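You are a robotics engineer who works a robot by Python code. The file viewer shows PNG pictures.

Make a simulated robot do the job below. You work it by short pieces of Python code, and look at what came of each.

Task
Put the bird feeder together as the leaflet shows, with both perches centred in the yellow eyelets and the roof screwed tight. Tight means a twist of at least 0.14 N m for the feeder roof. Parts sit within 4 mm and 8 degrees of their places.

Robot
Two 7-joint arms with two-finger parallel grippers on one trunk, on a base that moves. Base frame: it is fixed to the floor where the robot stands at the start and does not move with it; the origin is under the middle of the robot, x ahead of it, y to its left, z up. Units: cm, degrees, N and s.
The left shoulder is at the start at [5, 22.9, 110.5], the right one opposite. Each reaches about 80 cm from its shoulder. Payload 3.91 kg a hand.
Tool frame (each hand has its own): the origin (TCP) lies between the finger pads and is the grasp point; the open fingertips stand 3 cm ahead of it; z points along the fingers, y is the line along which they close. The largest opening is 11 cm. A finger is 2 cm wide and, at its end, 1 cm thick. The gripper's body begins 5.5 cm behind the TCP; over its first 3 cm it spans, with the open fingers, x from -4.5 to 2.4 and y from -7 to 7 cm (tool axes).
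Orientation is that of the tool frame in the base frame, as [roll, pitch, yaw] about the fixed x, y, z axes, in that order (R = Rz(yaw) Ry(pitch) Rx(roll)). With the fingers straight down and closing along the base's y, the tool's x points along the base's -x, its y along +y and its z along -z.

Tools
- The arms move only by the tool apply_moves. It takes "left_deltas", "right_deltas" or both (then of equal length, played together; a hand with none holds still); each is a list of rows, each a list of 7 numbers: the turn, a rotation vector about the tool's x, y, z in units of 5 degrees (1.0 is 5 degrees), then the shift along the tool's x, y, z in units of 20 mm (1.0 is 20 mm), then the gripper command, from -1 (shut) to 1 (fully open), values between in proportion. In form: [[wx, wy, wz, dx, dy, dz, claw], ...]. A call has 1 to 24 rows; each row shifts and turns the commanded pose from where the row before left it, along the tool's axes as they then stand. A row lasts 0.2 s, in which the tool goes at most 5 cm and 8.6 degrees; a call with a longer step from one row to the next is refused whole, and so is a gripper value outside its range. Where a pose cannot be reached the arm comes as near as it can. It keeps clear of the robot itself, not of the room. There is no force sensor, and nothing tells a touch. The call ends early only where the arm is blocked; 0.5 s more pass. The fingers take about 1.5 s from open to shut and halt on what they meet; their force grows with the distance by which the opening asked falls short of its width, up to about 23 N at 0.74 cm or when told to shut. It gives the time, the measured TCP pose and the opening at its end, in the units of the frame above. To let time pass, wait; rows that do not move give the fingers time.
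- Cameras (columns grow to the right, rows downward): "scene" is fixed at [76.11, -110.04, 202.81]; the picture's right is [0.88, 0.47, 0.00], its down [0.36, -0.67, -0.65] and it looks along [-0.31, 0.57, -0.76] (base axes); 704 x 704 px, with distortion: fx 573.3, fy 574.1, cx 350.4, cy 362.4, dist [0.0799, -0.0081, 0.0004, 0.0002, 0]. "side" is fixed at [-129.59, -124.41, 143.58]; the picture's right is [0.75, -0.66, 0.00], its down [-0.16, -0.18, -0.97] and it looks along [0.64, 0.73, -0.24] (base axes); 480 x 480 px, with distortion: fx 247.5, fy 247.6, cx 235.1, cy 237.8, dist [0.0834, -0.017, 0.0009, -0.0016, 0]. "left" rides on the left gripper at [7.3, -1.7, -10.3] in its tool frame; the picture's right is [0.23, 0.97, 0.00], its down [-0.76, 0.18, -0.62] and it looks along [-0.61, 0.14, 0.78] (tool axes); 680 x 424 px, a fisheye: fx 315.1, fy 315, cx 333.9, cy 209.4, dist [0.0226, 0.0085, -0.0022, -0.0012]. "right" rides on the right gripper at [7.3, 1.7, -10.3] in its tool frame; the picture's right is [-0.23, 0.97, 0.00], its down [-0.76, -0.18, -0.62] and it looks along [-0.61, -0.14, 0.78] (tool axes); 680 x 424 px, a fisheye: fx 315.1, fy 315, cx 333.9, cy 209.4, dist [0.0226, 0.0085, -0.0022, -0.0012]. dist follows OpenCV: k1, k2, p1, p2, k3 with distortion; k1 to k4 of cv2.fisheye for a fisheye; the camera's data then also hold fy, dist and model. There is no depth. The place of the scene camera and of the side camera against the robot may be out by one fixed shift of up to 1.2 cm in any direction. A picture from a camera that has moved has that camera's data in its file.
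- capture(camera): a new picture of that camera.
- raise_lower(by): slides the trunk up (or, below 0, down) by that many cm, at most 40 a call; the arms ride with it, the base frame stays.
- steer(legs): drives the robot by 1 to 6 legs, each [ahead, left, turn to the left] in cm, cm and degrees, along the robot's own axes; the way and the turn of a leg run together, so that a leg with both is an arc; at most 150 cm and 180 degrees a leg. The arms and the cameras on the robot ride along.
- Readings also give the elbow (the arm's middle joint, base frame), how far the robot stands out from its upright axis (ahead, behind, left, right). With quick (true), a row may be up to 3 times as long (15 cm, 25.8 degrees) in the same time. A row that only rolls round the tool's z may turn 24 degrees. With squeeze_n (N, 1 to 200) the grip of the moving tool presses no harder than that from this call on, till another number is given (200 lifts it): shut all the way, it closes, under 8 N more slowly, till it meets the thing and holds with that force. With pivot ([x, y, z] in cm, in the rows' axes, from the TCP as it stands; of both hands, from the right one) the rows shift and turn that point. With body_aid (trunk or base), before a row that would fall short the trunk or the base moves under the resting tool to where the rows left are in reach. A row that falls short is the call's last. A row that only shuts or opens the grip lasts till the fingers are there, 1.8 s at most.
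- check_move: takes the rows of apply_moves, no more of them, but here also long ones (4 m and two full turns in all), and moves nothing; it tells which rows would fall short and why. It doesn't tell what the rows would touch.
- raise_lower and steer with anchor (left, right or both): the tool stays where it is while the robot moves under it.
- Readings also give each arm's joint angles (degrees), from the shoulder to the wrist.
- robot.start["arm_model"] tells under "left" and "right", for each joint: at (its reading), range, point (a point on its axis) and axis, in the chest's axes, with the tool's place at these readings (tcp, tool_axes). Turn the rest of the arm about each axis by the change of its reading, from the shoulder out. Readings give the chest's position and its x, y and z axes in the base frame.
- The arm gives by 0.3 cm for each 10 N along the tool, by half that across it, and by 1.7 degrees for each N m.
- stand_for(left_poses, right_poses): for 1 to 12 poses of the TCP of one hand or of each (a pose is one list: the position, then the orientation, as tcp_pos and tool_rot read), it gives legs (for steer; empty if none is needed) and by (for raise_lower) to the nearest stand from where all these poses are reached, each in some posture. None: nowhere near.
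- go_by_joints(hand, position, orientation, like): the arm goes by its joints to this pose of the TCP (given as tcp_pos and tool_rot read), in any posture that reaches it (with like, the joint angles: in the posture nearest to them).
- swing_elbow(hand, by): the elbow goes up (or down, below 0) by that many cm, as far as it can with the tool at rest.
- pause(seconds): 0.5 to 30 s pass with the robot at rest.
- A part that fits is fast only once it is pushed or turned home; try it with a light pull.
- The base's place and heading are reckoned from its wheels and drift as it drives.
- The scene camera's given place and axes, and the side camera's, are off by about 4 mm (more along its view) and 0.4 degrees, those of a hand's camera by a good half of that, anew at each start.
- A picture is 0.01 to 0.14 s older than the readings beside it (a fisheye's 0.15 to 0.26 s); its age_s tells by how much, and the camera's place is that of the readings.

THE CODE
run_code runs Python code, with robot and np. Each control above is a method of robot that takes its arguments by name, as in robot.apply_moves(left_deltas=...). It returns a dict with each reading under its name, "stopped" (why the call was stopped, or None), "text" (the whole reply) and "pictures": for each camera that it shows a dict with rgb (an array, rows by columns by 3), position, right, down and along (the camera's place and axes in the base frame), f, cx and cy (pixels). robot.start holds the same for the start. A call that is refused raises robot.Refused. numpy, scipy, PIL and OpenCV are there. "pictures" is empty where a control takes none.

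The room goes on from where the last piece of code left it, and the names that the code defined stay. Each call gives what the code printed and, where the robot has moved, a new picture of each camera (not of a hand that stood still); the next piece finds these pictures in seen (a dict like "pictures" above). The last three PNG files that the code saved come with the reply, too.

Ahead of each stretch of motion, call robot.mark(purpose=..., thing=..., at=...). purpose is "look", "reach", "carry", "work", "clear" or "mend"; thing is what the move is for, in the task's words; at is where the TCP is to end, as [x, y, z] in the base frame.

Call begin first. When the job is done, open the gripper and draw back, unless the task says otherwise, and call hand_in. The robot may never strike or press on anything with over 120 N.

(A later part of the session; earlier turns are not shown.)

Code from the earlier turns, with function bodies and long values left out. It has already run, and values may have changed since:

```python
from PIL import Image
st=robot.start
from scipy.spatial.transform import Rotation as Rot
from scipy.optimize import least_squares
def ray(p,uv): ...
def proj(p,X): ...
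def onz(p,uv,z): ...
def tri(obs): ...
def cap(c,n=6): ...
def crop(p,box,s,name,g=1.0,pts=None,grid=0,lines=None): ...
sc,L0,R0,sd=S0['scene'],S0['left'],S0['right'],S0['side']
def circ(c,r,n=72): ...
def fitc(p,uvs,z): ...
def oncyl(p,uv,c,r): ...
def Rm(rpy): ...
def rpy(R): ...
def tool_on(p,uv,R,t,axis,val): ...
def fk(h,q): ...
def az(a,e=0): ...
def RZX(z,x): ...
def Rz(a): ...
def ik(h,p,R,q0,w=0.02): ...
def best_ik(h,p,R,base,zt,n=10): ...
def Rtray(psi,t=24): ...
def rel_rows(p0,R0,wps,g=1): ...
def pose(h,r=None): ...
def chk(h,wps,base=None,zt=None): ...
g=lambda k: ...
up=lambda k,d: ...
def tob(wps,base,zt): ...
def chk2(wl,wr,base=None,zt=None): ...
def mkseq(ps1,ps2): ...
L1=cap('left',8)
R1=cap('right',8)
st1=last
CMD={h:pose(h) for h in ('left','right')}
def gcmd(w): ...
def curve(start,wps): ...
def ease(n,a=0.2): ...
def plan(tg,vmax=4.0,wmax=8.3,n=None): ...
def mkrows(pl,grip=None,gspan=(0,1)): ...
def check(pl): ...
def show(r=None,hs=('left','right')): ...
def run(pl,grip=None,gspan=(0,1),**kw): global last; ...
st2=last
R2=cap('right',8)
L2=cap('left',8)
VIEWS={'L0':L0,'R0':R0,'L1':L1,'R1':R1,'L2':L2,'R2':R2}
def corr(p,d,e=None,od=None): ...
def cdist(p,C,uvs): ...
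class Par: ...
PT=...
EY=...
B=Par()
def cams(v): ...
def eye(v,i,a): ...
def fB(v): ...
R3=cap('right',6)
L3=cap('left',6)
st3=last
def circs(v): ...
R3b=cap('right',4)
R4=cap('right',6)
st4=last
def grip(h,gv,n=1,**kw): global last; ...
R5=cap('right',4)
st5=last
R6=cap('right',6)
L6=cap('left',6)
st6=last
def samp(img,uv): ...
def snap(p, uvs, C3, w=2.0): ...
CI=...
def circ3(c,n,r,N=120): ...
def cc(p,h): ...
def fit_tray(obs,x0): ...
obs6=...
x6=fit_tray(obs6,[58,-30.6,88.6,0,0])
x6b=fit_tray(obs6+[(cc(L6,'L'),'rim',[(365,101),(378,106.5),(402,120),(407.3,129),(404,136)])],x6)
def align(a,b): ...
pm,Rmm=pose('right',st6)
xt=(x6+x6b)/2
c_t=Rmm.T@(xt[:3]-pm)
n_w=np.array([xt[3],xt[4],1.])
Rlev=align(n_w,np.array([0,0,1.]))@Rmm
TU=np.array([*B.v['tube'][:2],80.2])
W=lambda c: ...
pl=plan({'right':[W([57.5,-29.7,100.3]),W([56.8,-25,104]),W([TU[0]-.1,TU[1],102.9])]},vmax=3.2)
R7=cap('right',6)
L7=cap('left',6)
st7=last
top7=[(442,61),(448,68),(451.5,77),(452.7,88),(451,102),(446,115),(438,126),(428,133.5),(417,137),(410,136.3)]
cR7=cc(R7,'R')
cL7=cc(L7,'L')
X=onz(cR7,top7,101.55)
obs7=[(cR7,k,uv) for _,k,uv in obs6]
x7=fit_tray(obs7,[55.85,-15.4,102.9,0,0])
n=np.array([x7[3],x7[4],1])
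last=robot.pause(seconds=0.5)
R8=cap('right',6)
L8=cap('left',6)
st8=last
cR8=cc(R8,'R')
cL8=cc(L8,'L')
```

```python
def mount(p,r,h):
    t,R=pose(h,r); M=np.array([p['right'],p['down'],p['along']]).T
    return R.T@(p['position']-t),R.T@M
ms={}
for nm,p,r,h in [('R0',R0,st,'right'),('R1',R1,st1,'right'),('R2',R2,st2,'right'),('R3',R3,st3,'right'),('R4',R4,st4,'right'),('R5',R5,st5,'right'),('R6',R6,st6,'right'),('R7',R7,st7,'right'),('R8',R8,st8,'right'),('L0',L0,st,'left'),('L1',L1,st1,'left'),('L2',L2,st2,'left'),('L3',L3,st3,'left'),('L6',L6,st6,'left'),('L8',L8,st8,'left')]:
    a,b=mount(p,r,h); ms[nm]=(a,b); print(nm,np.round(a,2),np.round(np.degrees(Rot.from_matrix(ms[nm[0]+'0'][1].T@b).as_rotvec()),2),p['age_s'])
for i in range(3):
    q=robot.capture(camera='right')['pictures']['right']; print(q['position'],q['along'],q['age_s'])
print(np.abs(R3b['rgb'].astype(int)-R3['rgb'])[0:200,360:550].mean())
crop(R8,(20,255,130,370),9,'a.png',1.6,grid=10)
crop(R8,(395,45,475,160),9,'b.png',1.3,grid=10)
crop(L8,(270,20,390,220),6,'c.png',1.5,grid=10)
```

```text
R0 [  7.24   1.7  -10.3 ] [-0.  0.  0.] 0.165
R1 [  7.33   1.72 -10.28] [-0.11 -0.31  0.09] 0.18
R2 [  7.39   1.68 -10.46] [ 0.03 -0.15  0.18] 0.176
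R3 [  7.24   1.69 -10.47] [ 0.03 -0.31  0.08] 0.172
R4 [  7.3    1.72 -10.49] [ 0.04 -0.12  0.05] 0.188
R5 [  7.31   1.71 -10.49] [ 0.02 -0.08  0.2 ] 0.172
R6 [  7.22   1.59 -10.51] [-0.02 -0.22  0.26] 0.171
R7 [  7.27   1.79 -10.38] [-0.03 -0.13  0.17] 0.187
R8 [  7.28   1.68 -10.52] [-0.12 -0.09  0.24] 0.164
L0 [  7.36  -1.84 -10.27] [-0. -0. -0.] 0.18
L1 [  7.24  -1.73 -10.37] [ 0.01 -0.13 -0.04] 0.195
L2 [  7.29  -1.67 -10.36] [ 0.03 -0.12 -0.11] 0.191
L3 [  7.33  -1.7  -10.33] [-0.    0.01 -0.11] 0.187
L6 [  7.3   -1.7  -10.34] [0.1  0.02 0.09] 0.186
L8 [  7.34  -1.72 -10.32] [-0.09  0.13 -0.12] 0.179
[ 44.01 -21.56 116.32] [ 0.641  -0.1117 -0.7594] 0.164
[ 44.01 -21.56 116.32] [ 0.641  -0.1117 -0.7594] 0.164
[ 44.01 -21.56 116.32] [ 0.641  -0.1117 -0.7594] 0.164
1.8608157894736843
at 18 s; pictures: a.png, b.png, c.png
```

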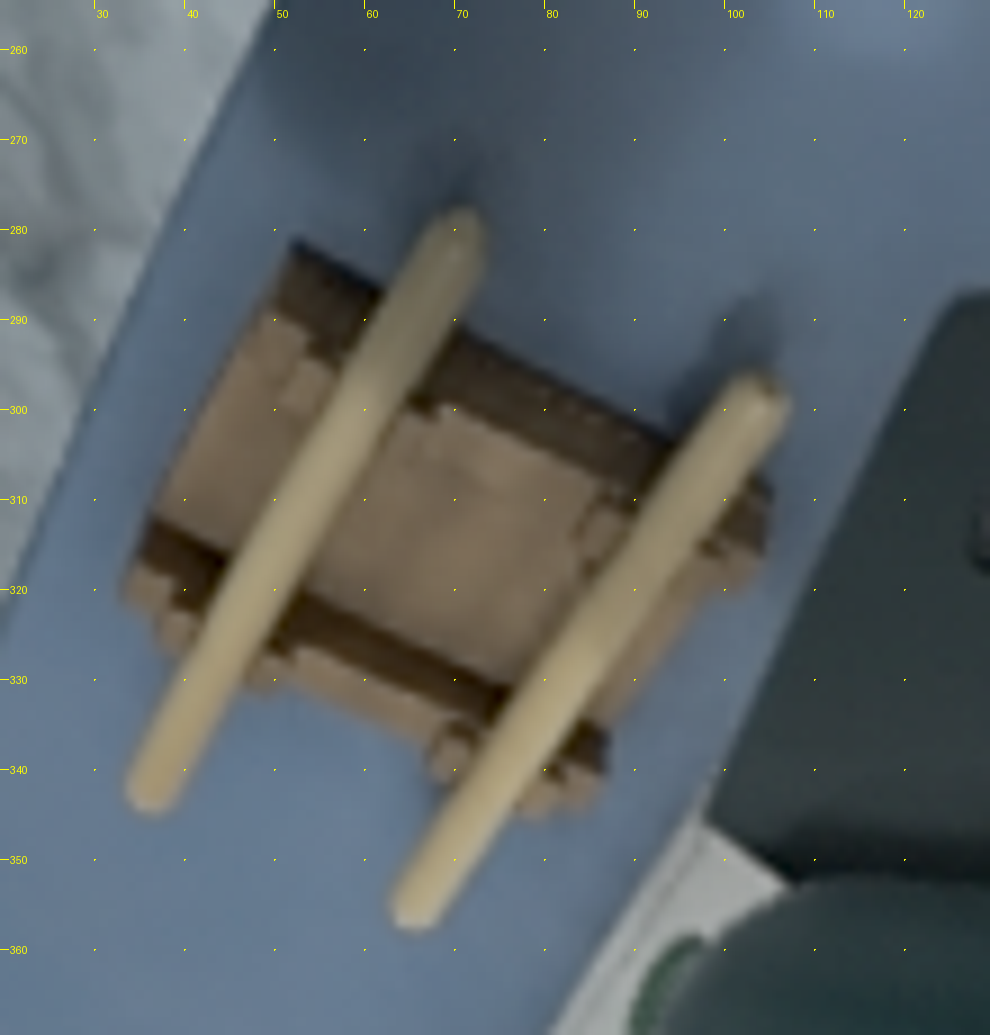

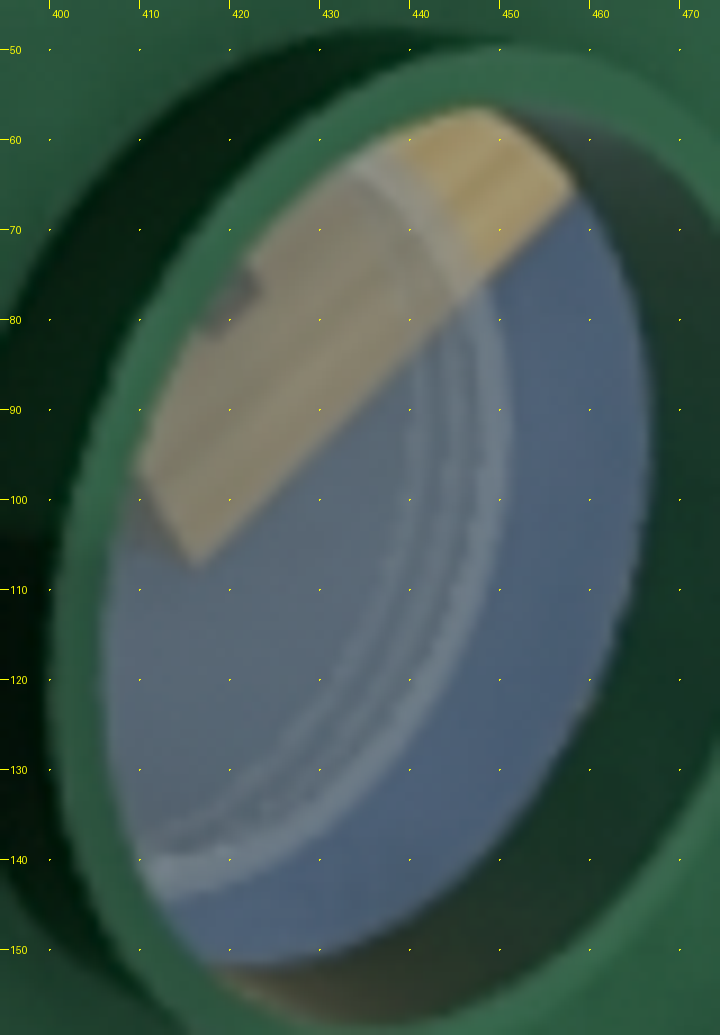

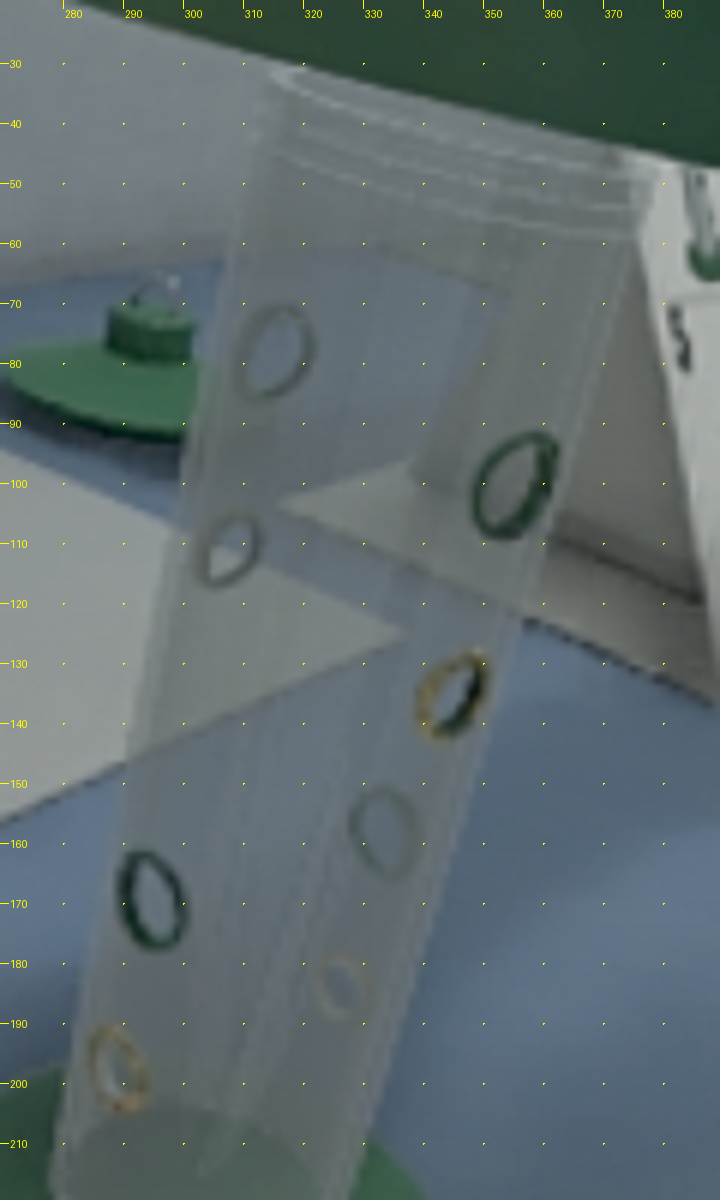

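```python
for k,p in (('R8',R8),('L8',L8)):
    VIEWS[k]=p; B.add('e_'+k,np.zeros(6),[.05]*3+[.08]*3)
for k in VIEWS:
    B.pr['e_'+k]=(np.zeros(6),np.array([.05]*3+[.08]*3))
B.pr['e_R6']=(np.zeros(6),np.array([.1,.1,.4]+[.1]*3))
PT['board']['R8']=(416.3,107.7); PT['matA']['L8']=(337,124.8)
top8=[(435,62.5),(441,68),(446,77),(449,90),(447.5,104),(443,118),(435,130),(425,138.5),(413,142.5)]
CI+=[('R8','top',top8),('L8','top',[(315,32.3),(321,35.5),(330,39),(350,44.7),(365,48.2)])]
EY+=[('L8',0,180,(326.3,183.7)),('L8',0,0,(289.1,197.6)),('L8',1,180,(333.5,158.3)),('L8',1,0,(294.8,169.6)),('L8',2,90,(344.8,135.2)),('L8',2,270,(307.9,111)),('L8',3,90,(355.3,100.3)),('L8',3,270,(315.4,78.2)),
('R8',0,180,(291,81.8)),('R8',1,180,(303,86.3))]
EY=[e for e in EY if not(e[0]=='L2' and e[1]==0 and e[2]==180)]
PT.update({'p1a':{'R1':(357.3,66.2),'R8':(71,279),'L8':(433,143.2)},'p1b':{'R1':(254.5,68.5),'R8':(35.7,344),'L8':(450.7,128)},
 'p2a':{'R1':(356,97.3),'R8':(104.5,297.5),'L8':(412,132.7)},'p2b':{'R1':(257.3,99),'R8':(65,357),'L8':(432.7,119.2)}})
for k in ('p1a','p1b','p2a','p2b'): B.add(k,tri([(VIEWS[v],uv) for v,uv in PT[k].items()])[0])
B.solve(fB);B.rep()
C=cams(B.v); TU=np.array([*B.v['tube'][:2],80.2])
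obs8=[(C['R8'],k,uv) for _,k,uv in obs6]
x8=fit_tray(obs8,[55.85,-15.4,102.9,0,0])
x8b=fit_tray(obs8+[(C['L8'],'rim',[(325,2.2),(340,5.8),(360,10.7),(385,17.5),(410,24.7),(435,32.8),(444.5,34.7)])],x8)
X=onz(C['R8'],top8,B.v['top'][0]); print('tube by R8',least_squares(lambda q:np.hypot(*(X[:,:2]-q).T)-B.v['top'][1],TU[:2]).x)
n=np.array([x8b[3],x8b[4],1]);cL8=C['L8']
crop(L8,(250,0,460,110),6,'b.png',1.8,lines=[proj(cL8,circ3(x8b[:3]-.1*n,n,6.6)),proj(cL8,circ3(x8b[:3]+1.77*n,n,7.46)),proj(cL8,circ((*TU[:2],B.v['top'][0]),2.67))])
```

```text
cL [-0.09 -0.16 -0.18 -0.14  0.23 -0.04] +- [0.11 0.07 0.16 0.09 0.08 0.1 ]
cR [-0.04 -0.16  0.54 -0.05  0.08 -0.02] +- [0.07 0.08 0.17 0.08 0.08 0.09]
od [0.09 0.26 0.06] +- [0.16 0.19 0.18]
matA [ 65.61 -46.16  80.26] +- [0.14 0.11 0.14]
matB [ 69.15 -10.58  80.48] +- [0.25 0.18 0.35]
board [72.55 -7.74 81.97] +- [0.23 0.16 0.29]
leaf [ 55.5  -51.18  80.58] +- [0.13 0.12 0.16]
tube [ 55.86 -15.39  69.49   2.64] +- [0.12 0.08 0.35 0.02]
ez [85.65 89.03 93.63 97.01] +- [0.13 0.13 0.12 0.12]
top [101.55   2.67] +- [0.12 0.02]
trA [ 56.81 -39.26] +- [0.12 0.09]
trB [ 57.52 -33.44] +- [0.12 0.09]
rim [82.08  7.45] +- [0.13 0.02]
fl [80.46  6.38] +- [0.13 0.02]
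col [81.5   2.88 80.31] +- [0.13 0.01 0.13]
trC [ 57.79 -30.42] +- [0.12 0.09]
p1a [ 46.67 -52.66  82.39] +- [0.13 0.12 0.17]
p1b [ 44.53 -68.51  82.51] +- [0.14 0.16 0.19]
p2a [ 51.77 -53.44  82.42] +- [0.13 0.13 0.16]
p2b [ 49.65 -69.29  82.48] +- [0.15 0.16 0.19]
{'matAL0': 1.7, 'matAL1': 1.4, 'matAR1': 0.5, 'matAR2': 0.9, 'matAL2': 0.7, 'matAL8': 0.4, 'matBR1': 0.2, 'matBL1': 0.1, 'boardR1': 0.3, 'boardL1': 0.1, 'boardR6': 0.3, 'boardR8': 0.3, 'leafL0': 0.2, 'leafR0': 0.1, 'leafR1': 0.6, 'leafR2': 0.4, 'leafL2': 0.5, 'p1aR1': 0.4, 'p1aR8': 0.9, 'p1aL8': 0.9, 'p1bR1': 0.2, 'p1bR8': 0.3, 'p1bL8': 0.2, 'p2aR1': 0.4, 'p2aR8': 0.2, 'p2aL8': 0.5, 'p2bR1': 0.3, 'p2bR8': 0.6, 'p2bL8': 0.6, 'eyR10180': 0.6, 'eyL10180': 0.7, 'eyL200': 0.5, 'eyR11180': 0.1, 'eyL11180': 0.5, 'eyL210': 0.2, 'eyR110': 0.7, 'eyL2290': 0.4, 'eyL1290': 0.8, 'eyL0290': 0.5, 'eyL22270': 0.2, 'eyL2390': 0.6, 'eyL1390': 1.1, 'eyR1390': 0.6, 'eyL23270': 1.1, 'eyR13270': 0.3, 'eyL80180': 1.1, 'eyL800': 0.5, 'eyL81180': 0.6, 'eyL810': 0.3, 'eyL8290': 0.3, 'eyL82270': 0.4, 'eyL8390': 0.4, 'eyL83270': 0.9, 'eyR80180': 0.4, 'eyR81180': 1.0, 'topL1': 1.1, 'topR1': 0.9, 'topL2': 0.6, 'rimAR1': 1.7, 'rimAL1': 0.7, 'flAR1': 0.7, 'flAL1': 0.5, 'rimAL0': 0.9, 'rimAR0': 0.7, 'rimBR2': 1.0, 'flBR2': 0.8, 'colBR2': 0.5, 'colB0R2': 0.2, 'rimBL2': 0.5, 'flBL2': 1.6, 'rimCR3': 0.7, 'flCR3': 1.2, 'colCR3': 0.5, 'colC0R3': 0.7, 'rimCL2': 0.4, 'rimCR4': 0.6, 'colCR4': 0.4, 'colC0R4': 0.4, 'topR8': 0.6, 'topL8': 0.5}
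tray [ 55.8  -15.28 102.85] tilt [ 0.27 -0.01] rms 0.61
tray [ 55.89 -15.23 102.77] tilt [-0.52  0.33] rms 0.76
tube by R8 [ 55.88335384 -15.40708795]
at 18 s; pictures: b.png
```

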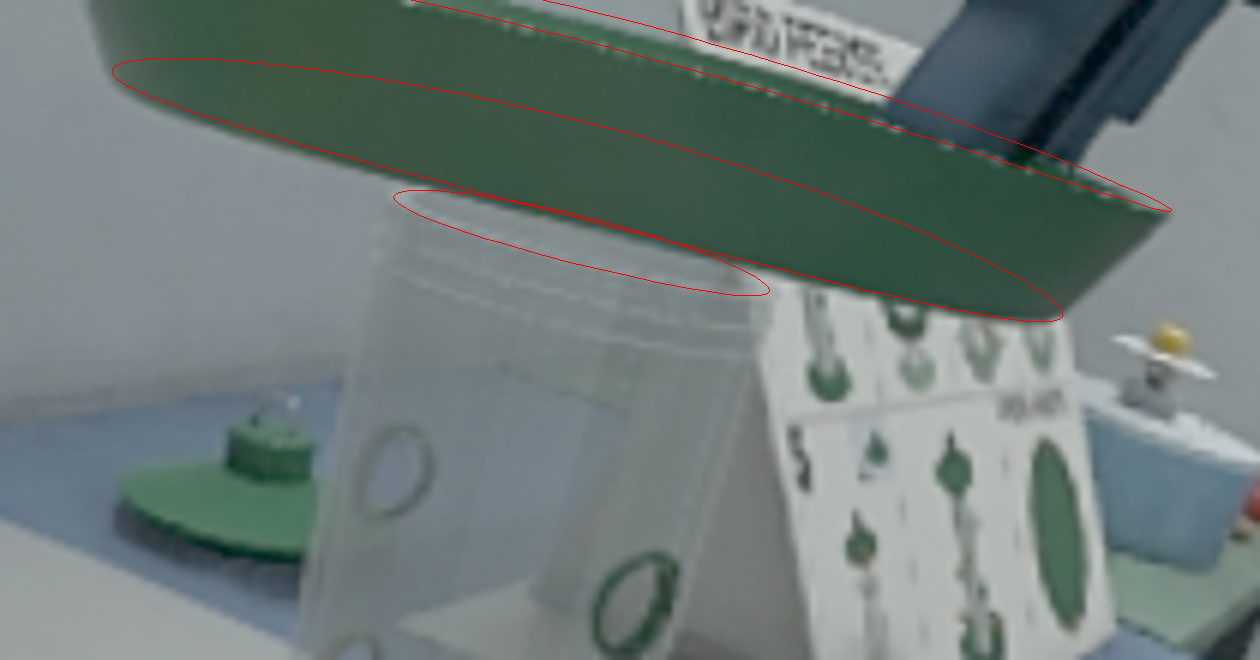

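```python
print('foot top',oncyl(C['L8'],(301,234.5),TU,2.75),oncyl(C['R8'],(276.5,68),TU,2.75))
def hold(n=1):
    return n
def go(tg,settle=1,grip=None,gspan=(0,1),vmax=4.0,wmax=8.3,chk=True,**kw):
    pl=plan(tg,vmax=vmax,wmax=wmax)
    if chk:
        t=check(pl)
        if not t.startswith('every'): print('CHECK',t); return False
    N=len(next(iter(pl.values())))
    for h in pl: pl[h]=pl[h]+[pl[h][-1]]*settle
    f=N/(N+settle); run(pl,grip,(gspan[0]*f,gspan[1]*f),**kw); return True
p0,R0_=CMD['right']; p1=p0+[0,-.15,0]
go({'right':[(p1+[0,0,-.7],R0_),(p1+[0,0,-4],R0_)]},vmax=0.8)
R9=cap('right',4);L9=cap('left',4)
a=np.hstack([L8['rgb'][0:265,240:460],L9['rgb'][0:265,240:460]])
Image.fromarray((255*(a/255)**(1/1.5)).astype(np.uint8)).resize((1320,795),Image.BICUBIC).save('a.png')
crop(R9,(320,0,560,250),4,'b.png',1.6)
```

```text
foot top [(116.8, 81.72), (-74.1, 76.53)] [(-135.7, 82.01), (2.5, 65.52)]
t 19.4 stopped None chest [13.02, -20.54, 120.12]
right [ 52.1  -22.66 102.17] [153.3, 0.2, 149.8] open 0.38 err [ 0.26 -0.13 -0.11] [ 0.05  0.1  -0.11] 
    q [59.6, 36.1, -59.4, 127.9, -115.7, 89.4, -64.4] elb [44.66, -57.74, 107.88]
at 19 s; pictures: scene, right, side, a.png, b.png
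```

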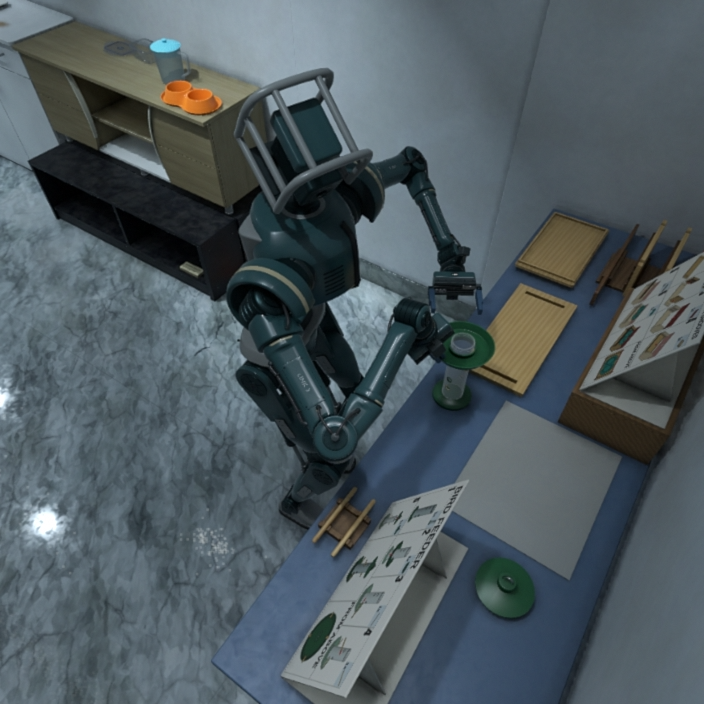

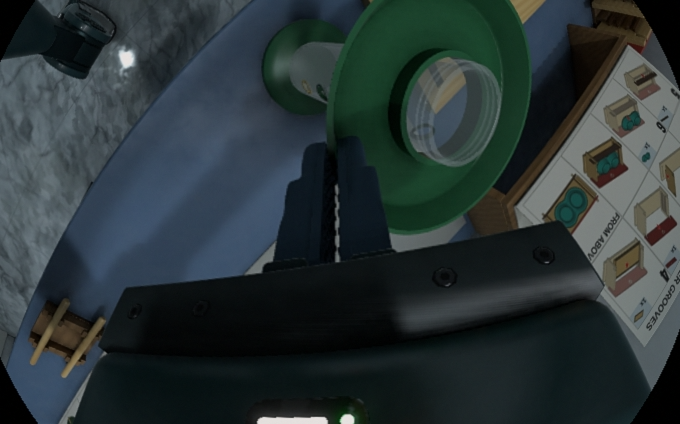

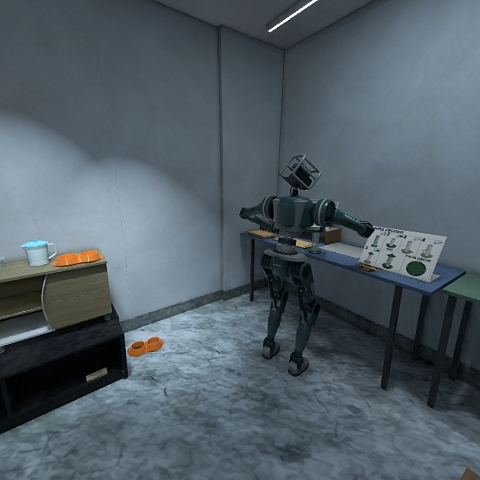

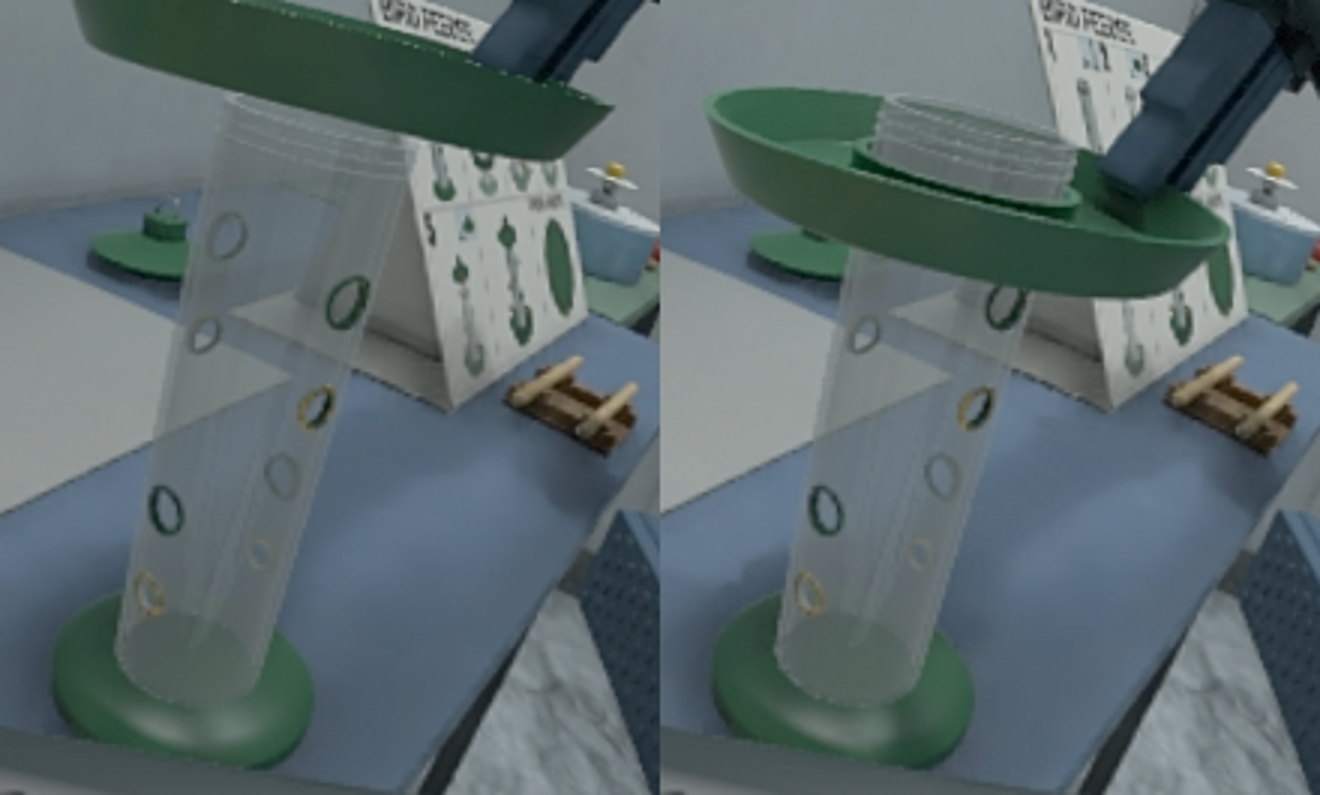

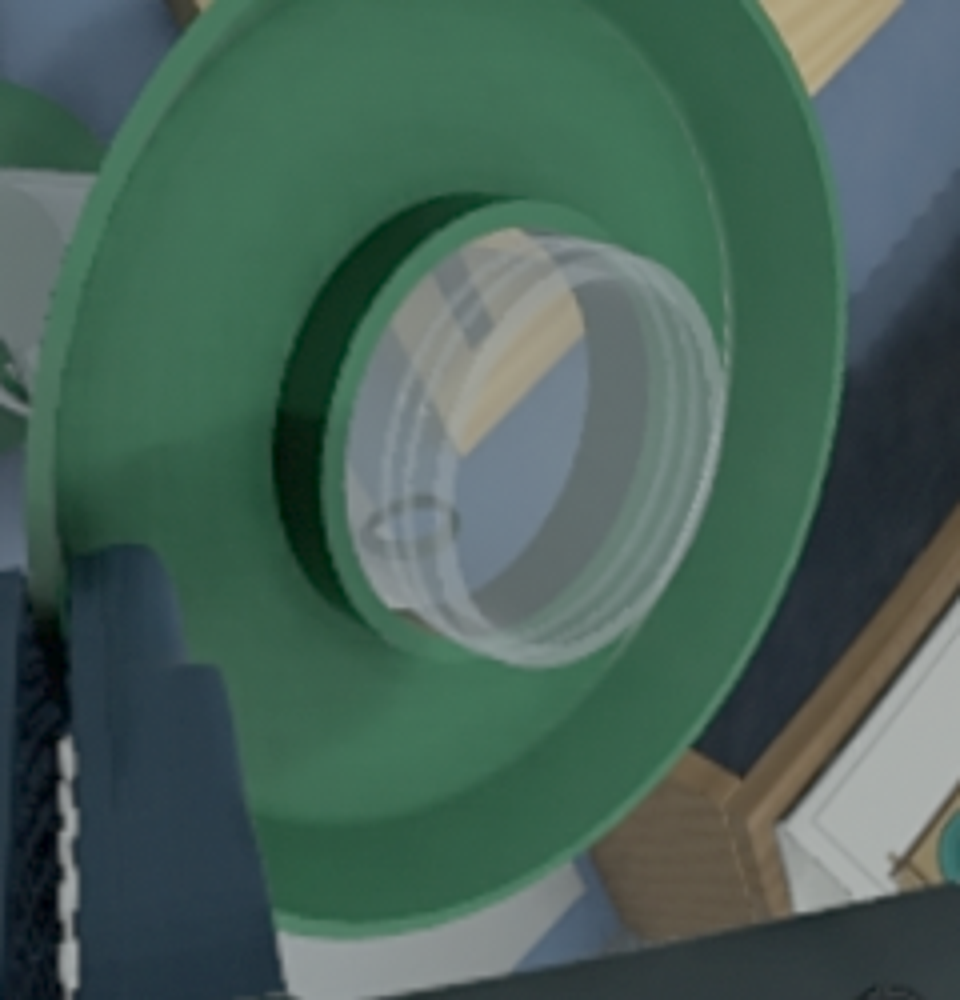

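```python
p0,R0_=CMD['right']; p1=p0+[-.1,.05,0]
go({'right':[(p1+[0,0,-1],R0_),(p1+[0,0,-16.2],R0_)]},vmax=1.5)
R10=cap('right',4);L10=cap('left',4);st10=last
a=np.hstack([L8['rgb'][0:265,220:440],L10['rgb'][0:265,220:440]])
Image.fromarray((255*(a/255)**(1/1.5)).astype(np.uint8)).resize((1320,795),Image.BICUBIC).save('a.png')
crop(R10,(300,0,680,260),3.5,'b.png',1.6)
```

```text
t 22.4 stopped None chest [13.01, -20.54, 120.12]
right [ 51.81 -22.6   86.01] [153.3, 0.2, 149.8] open 0.38 err [ 0.07 -0.12 -0.07] [ 0.05  0.1  -0.11] 
    q [42.7, 38.1, -71.6, 118.2, -136.5, 69.3, -70.9] elb [39.75, -58.86, 101.6]
at 22 s; pictures: scene, right, side, a.png, b.png
```

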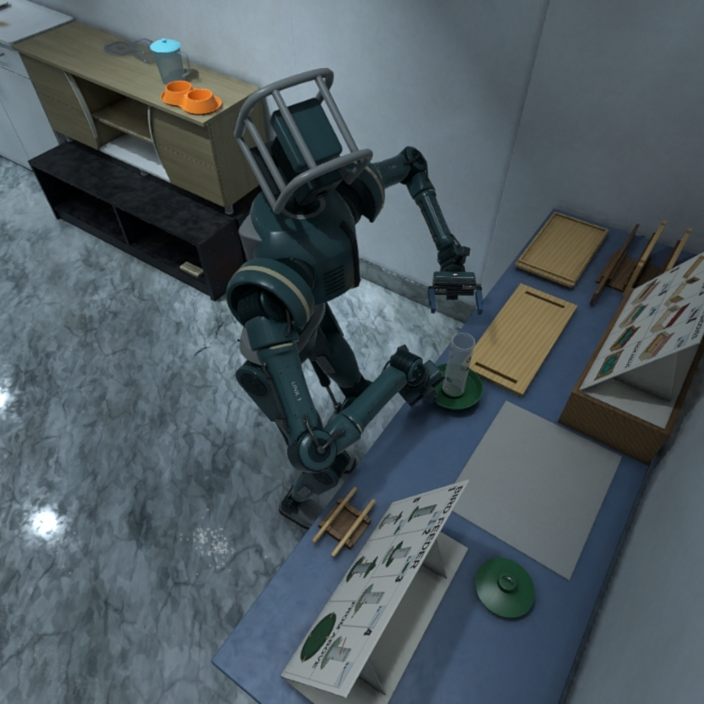

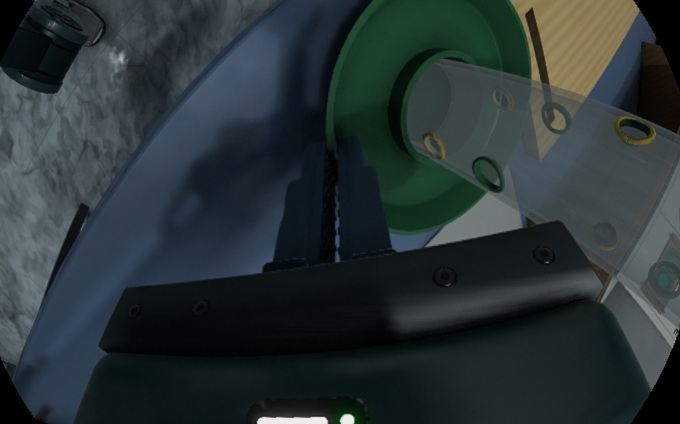

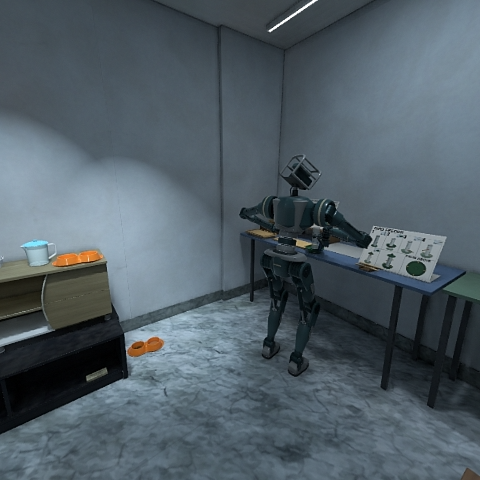

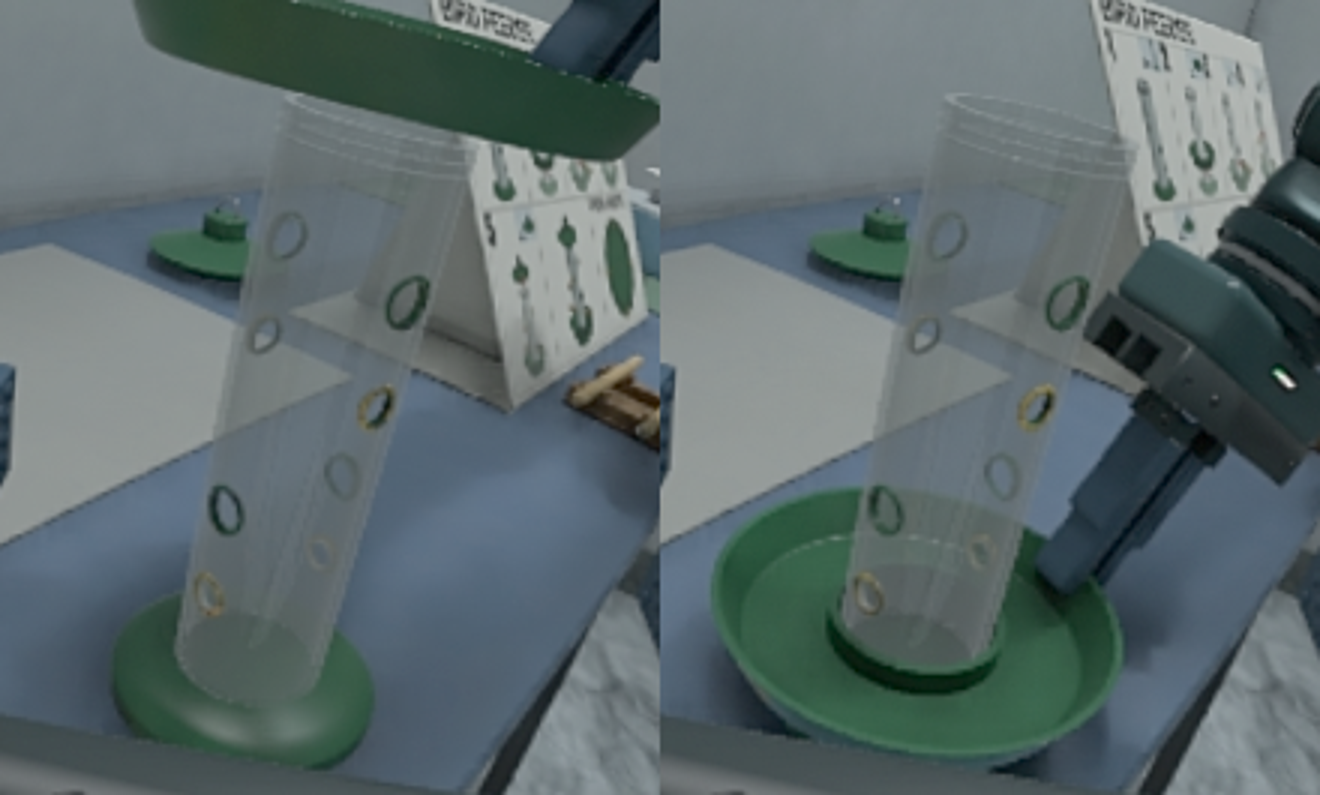

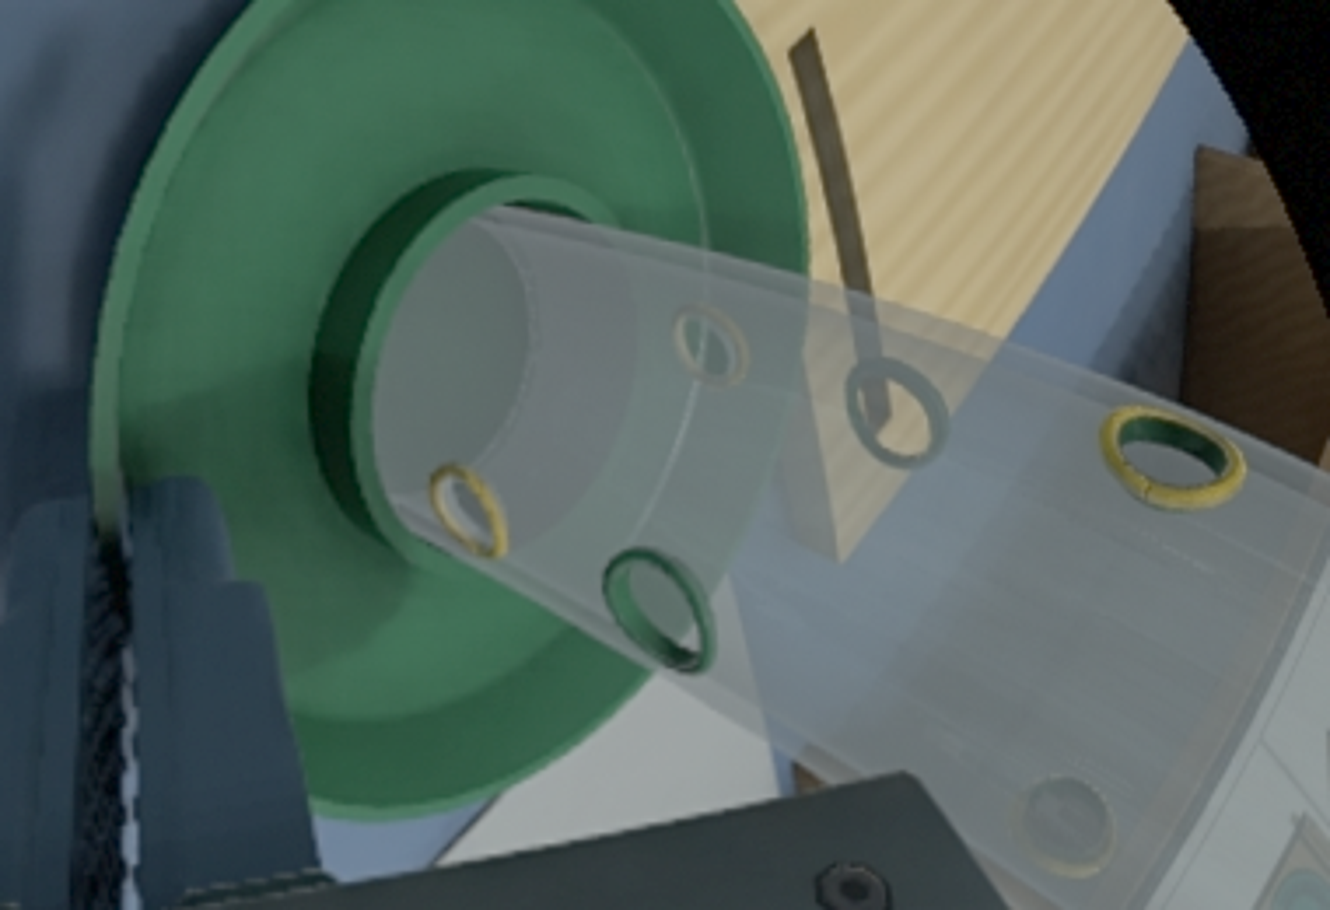

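```python
p0,R0_=CMD['right']
go({'right':[(p0+[0,0,-.95],R0_)]},vmax=0.3)
R11=cap('right',4);L11=cap('left',4);st11=last
x11=fit_tray([(cc(R11,'R'),k,uv) for _,k,uv in obs6[:1]],[55.85,-15.4,81.7,0,0])
x10=fit_tray([(cc(R10,'R'),k,uv) for _,k,uv in obs6[:1]],[55.85,-15.4,82.6,0,0])
a=np.hstack([L10['rgb'][0:265,220:440],L11['rgb'][0:265,220:440]])
Image.fromarray((255*(a/255)**(1/1.5)).astype(np.uint8)).resize((1320,795),Image.BICUBIC).save('a.png')
crop(R11,(300,0,680,260),3.5,'b.png',1.6)
```

```text
t 23.4 stopped None chest [12.98, -20.55, 120.13]
right [ 51.97 -22.59  85.22] [152.7, 0.1, 149.9] open 0.38 err [ 0.23 -0.11  0.09] [ 0.62 -0.11 -0.  ] 
    q [42.0, 38.2, -71.9, 117.5, -137.3, 67.9, -71.3] elb [39.27, -58.97, 101.44]
tray [ 55.57 -15.34  82.1 ] tilt [ 1.19 -0.86] rms 0.84
tray [ 55.67 -15.4   82.54] tilt [0.65 0.23] rms 0.64
at 23 s; pictures: scene, right, left, side, a.png, b.png
```

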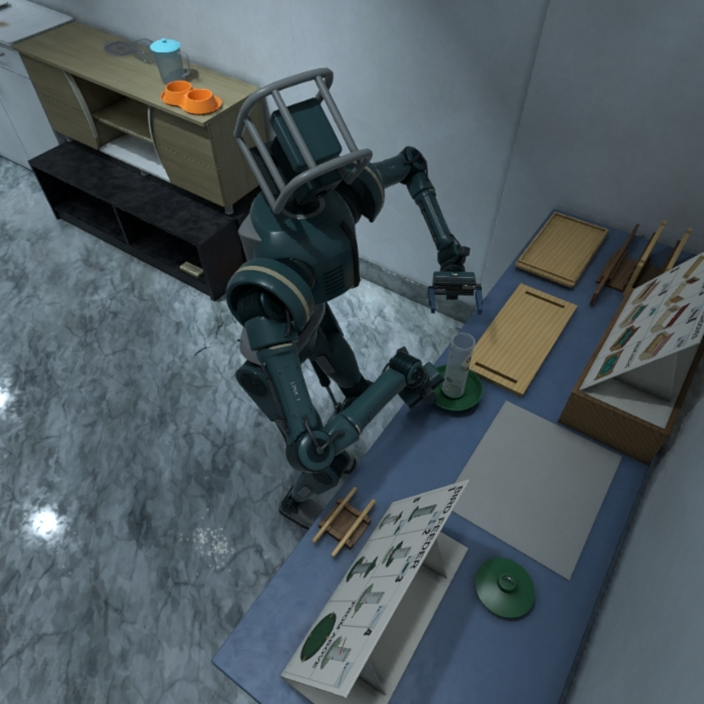

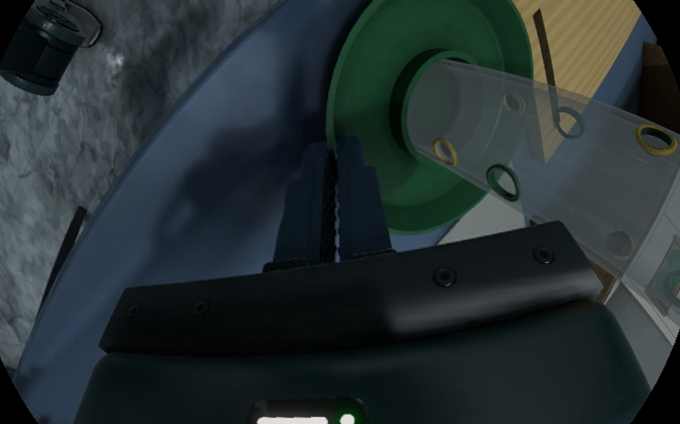

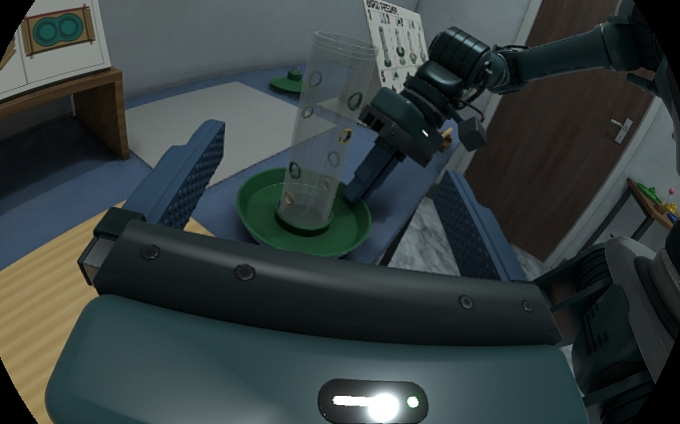

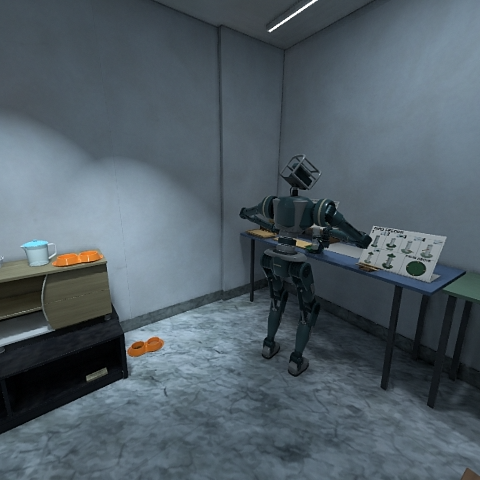

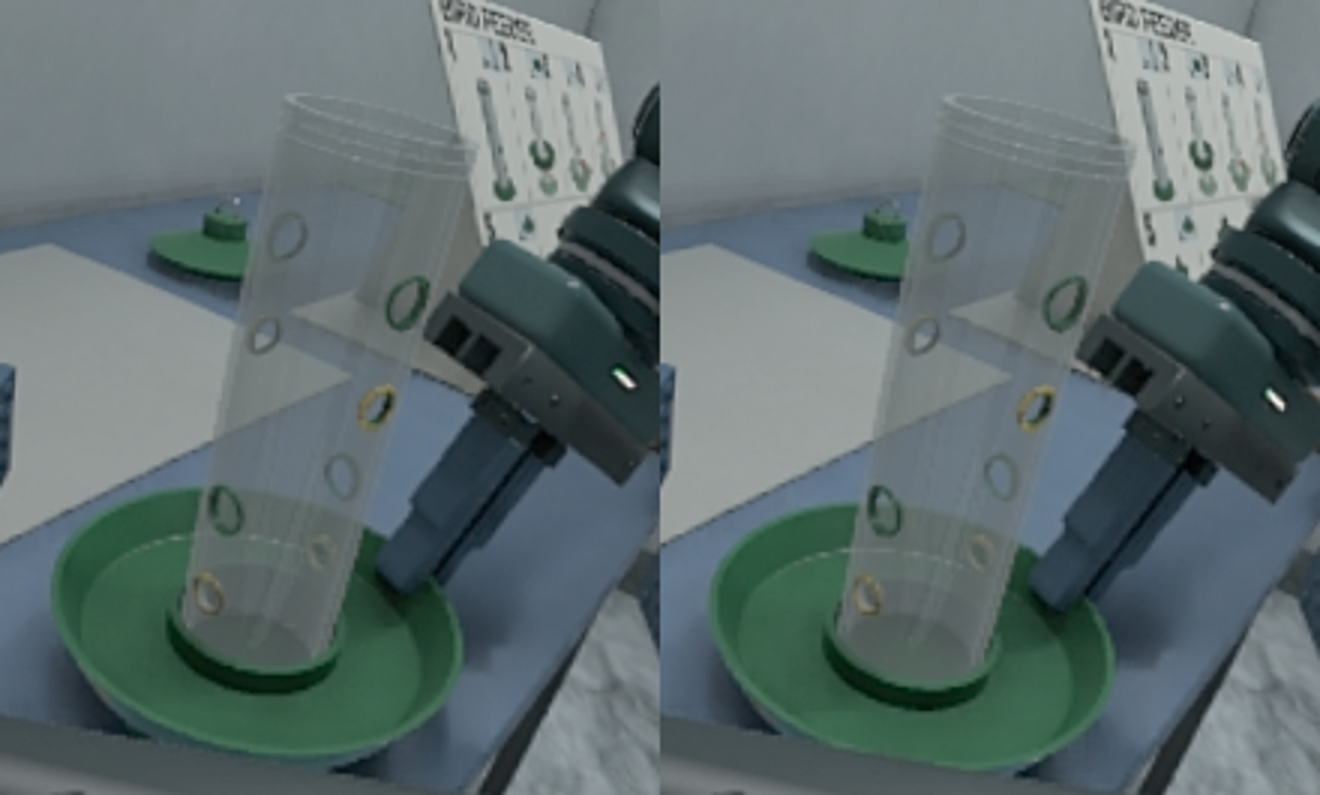

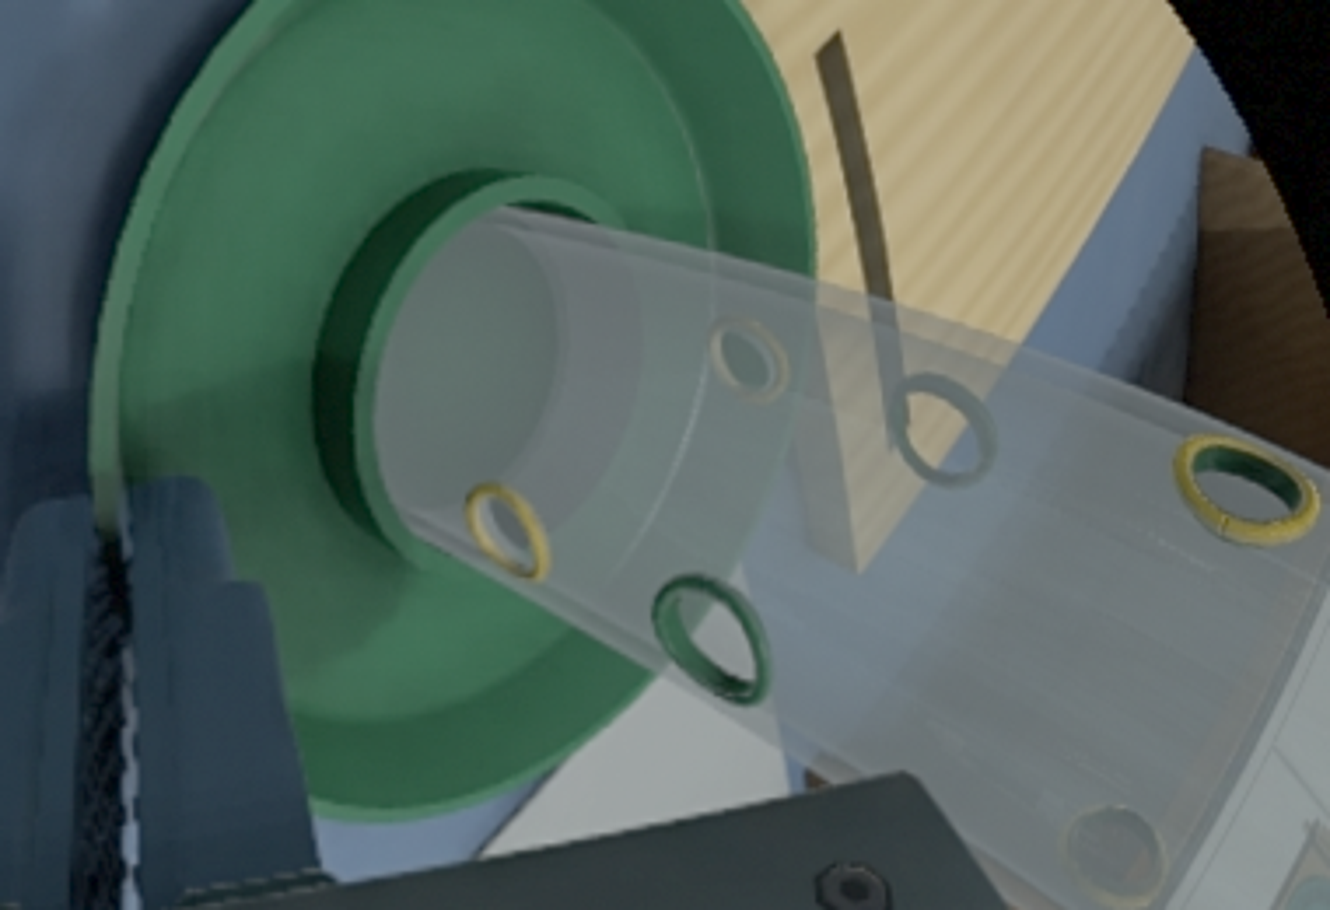

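```python
def enh(p,box,s,name,lo=1,hi=99.5,**kw):
    a=p['rgb'].astype(float); sub=a[box[1]:box[3],box[0]:box[2]]
    l,h=np.percentile(sub,lo),np.percentile(sub,hi); q=dict(p); q['rgb']=np.clip((a-l)/(h-l)*255,0,255).astype(np.uint8); crop(q,box,s,name,**kw)
R11=cap('right',12); L11=cap('left',12)
enh(R11,(380,40,540,200),8,'a.png',grid=10)
enh(R11,(540,90,680,280),7,'b.png',grid=10)
enh(L11,(225,150,385,270),8,'c.png',grid=10)
```

```text
at 23 s; pictures: a.png, b.png, c.png
```

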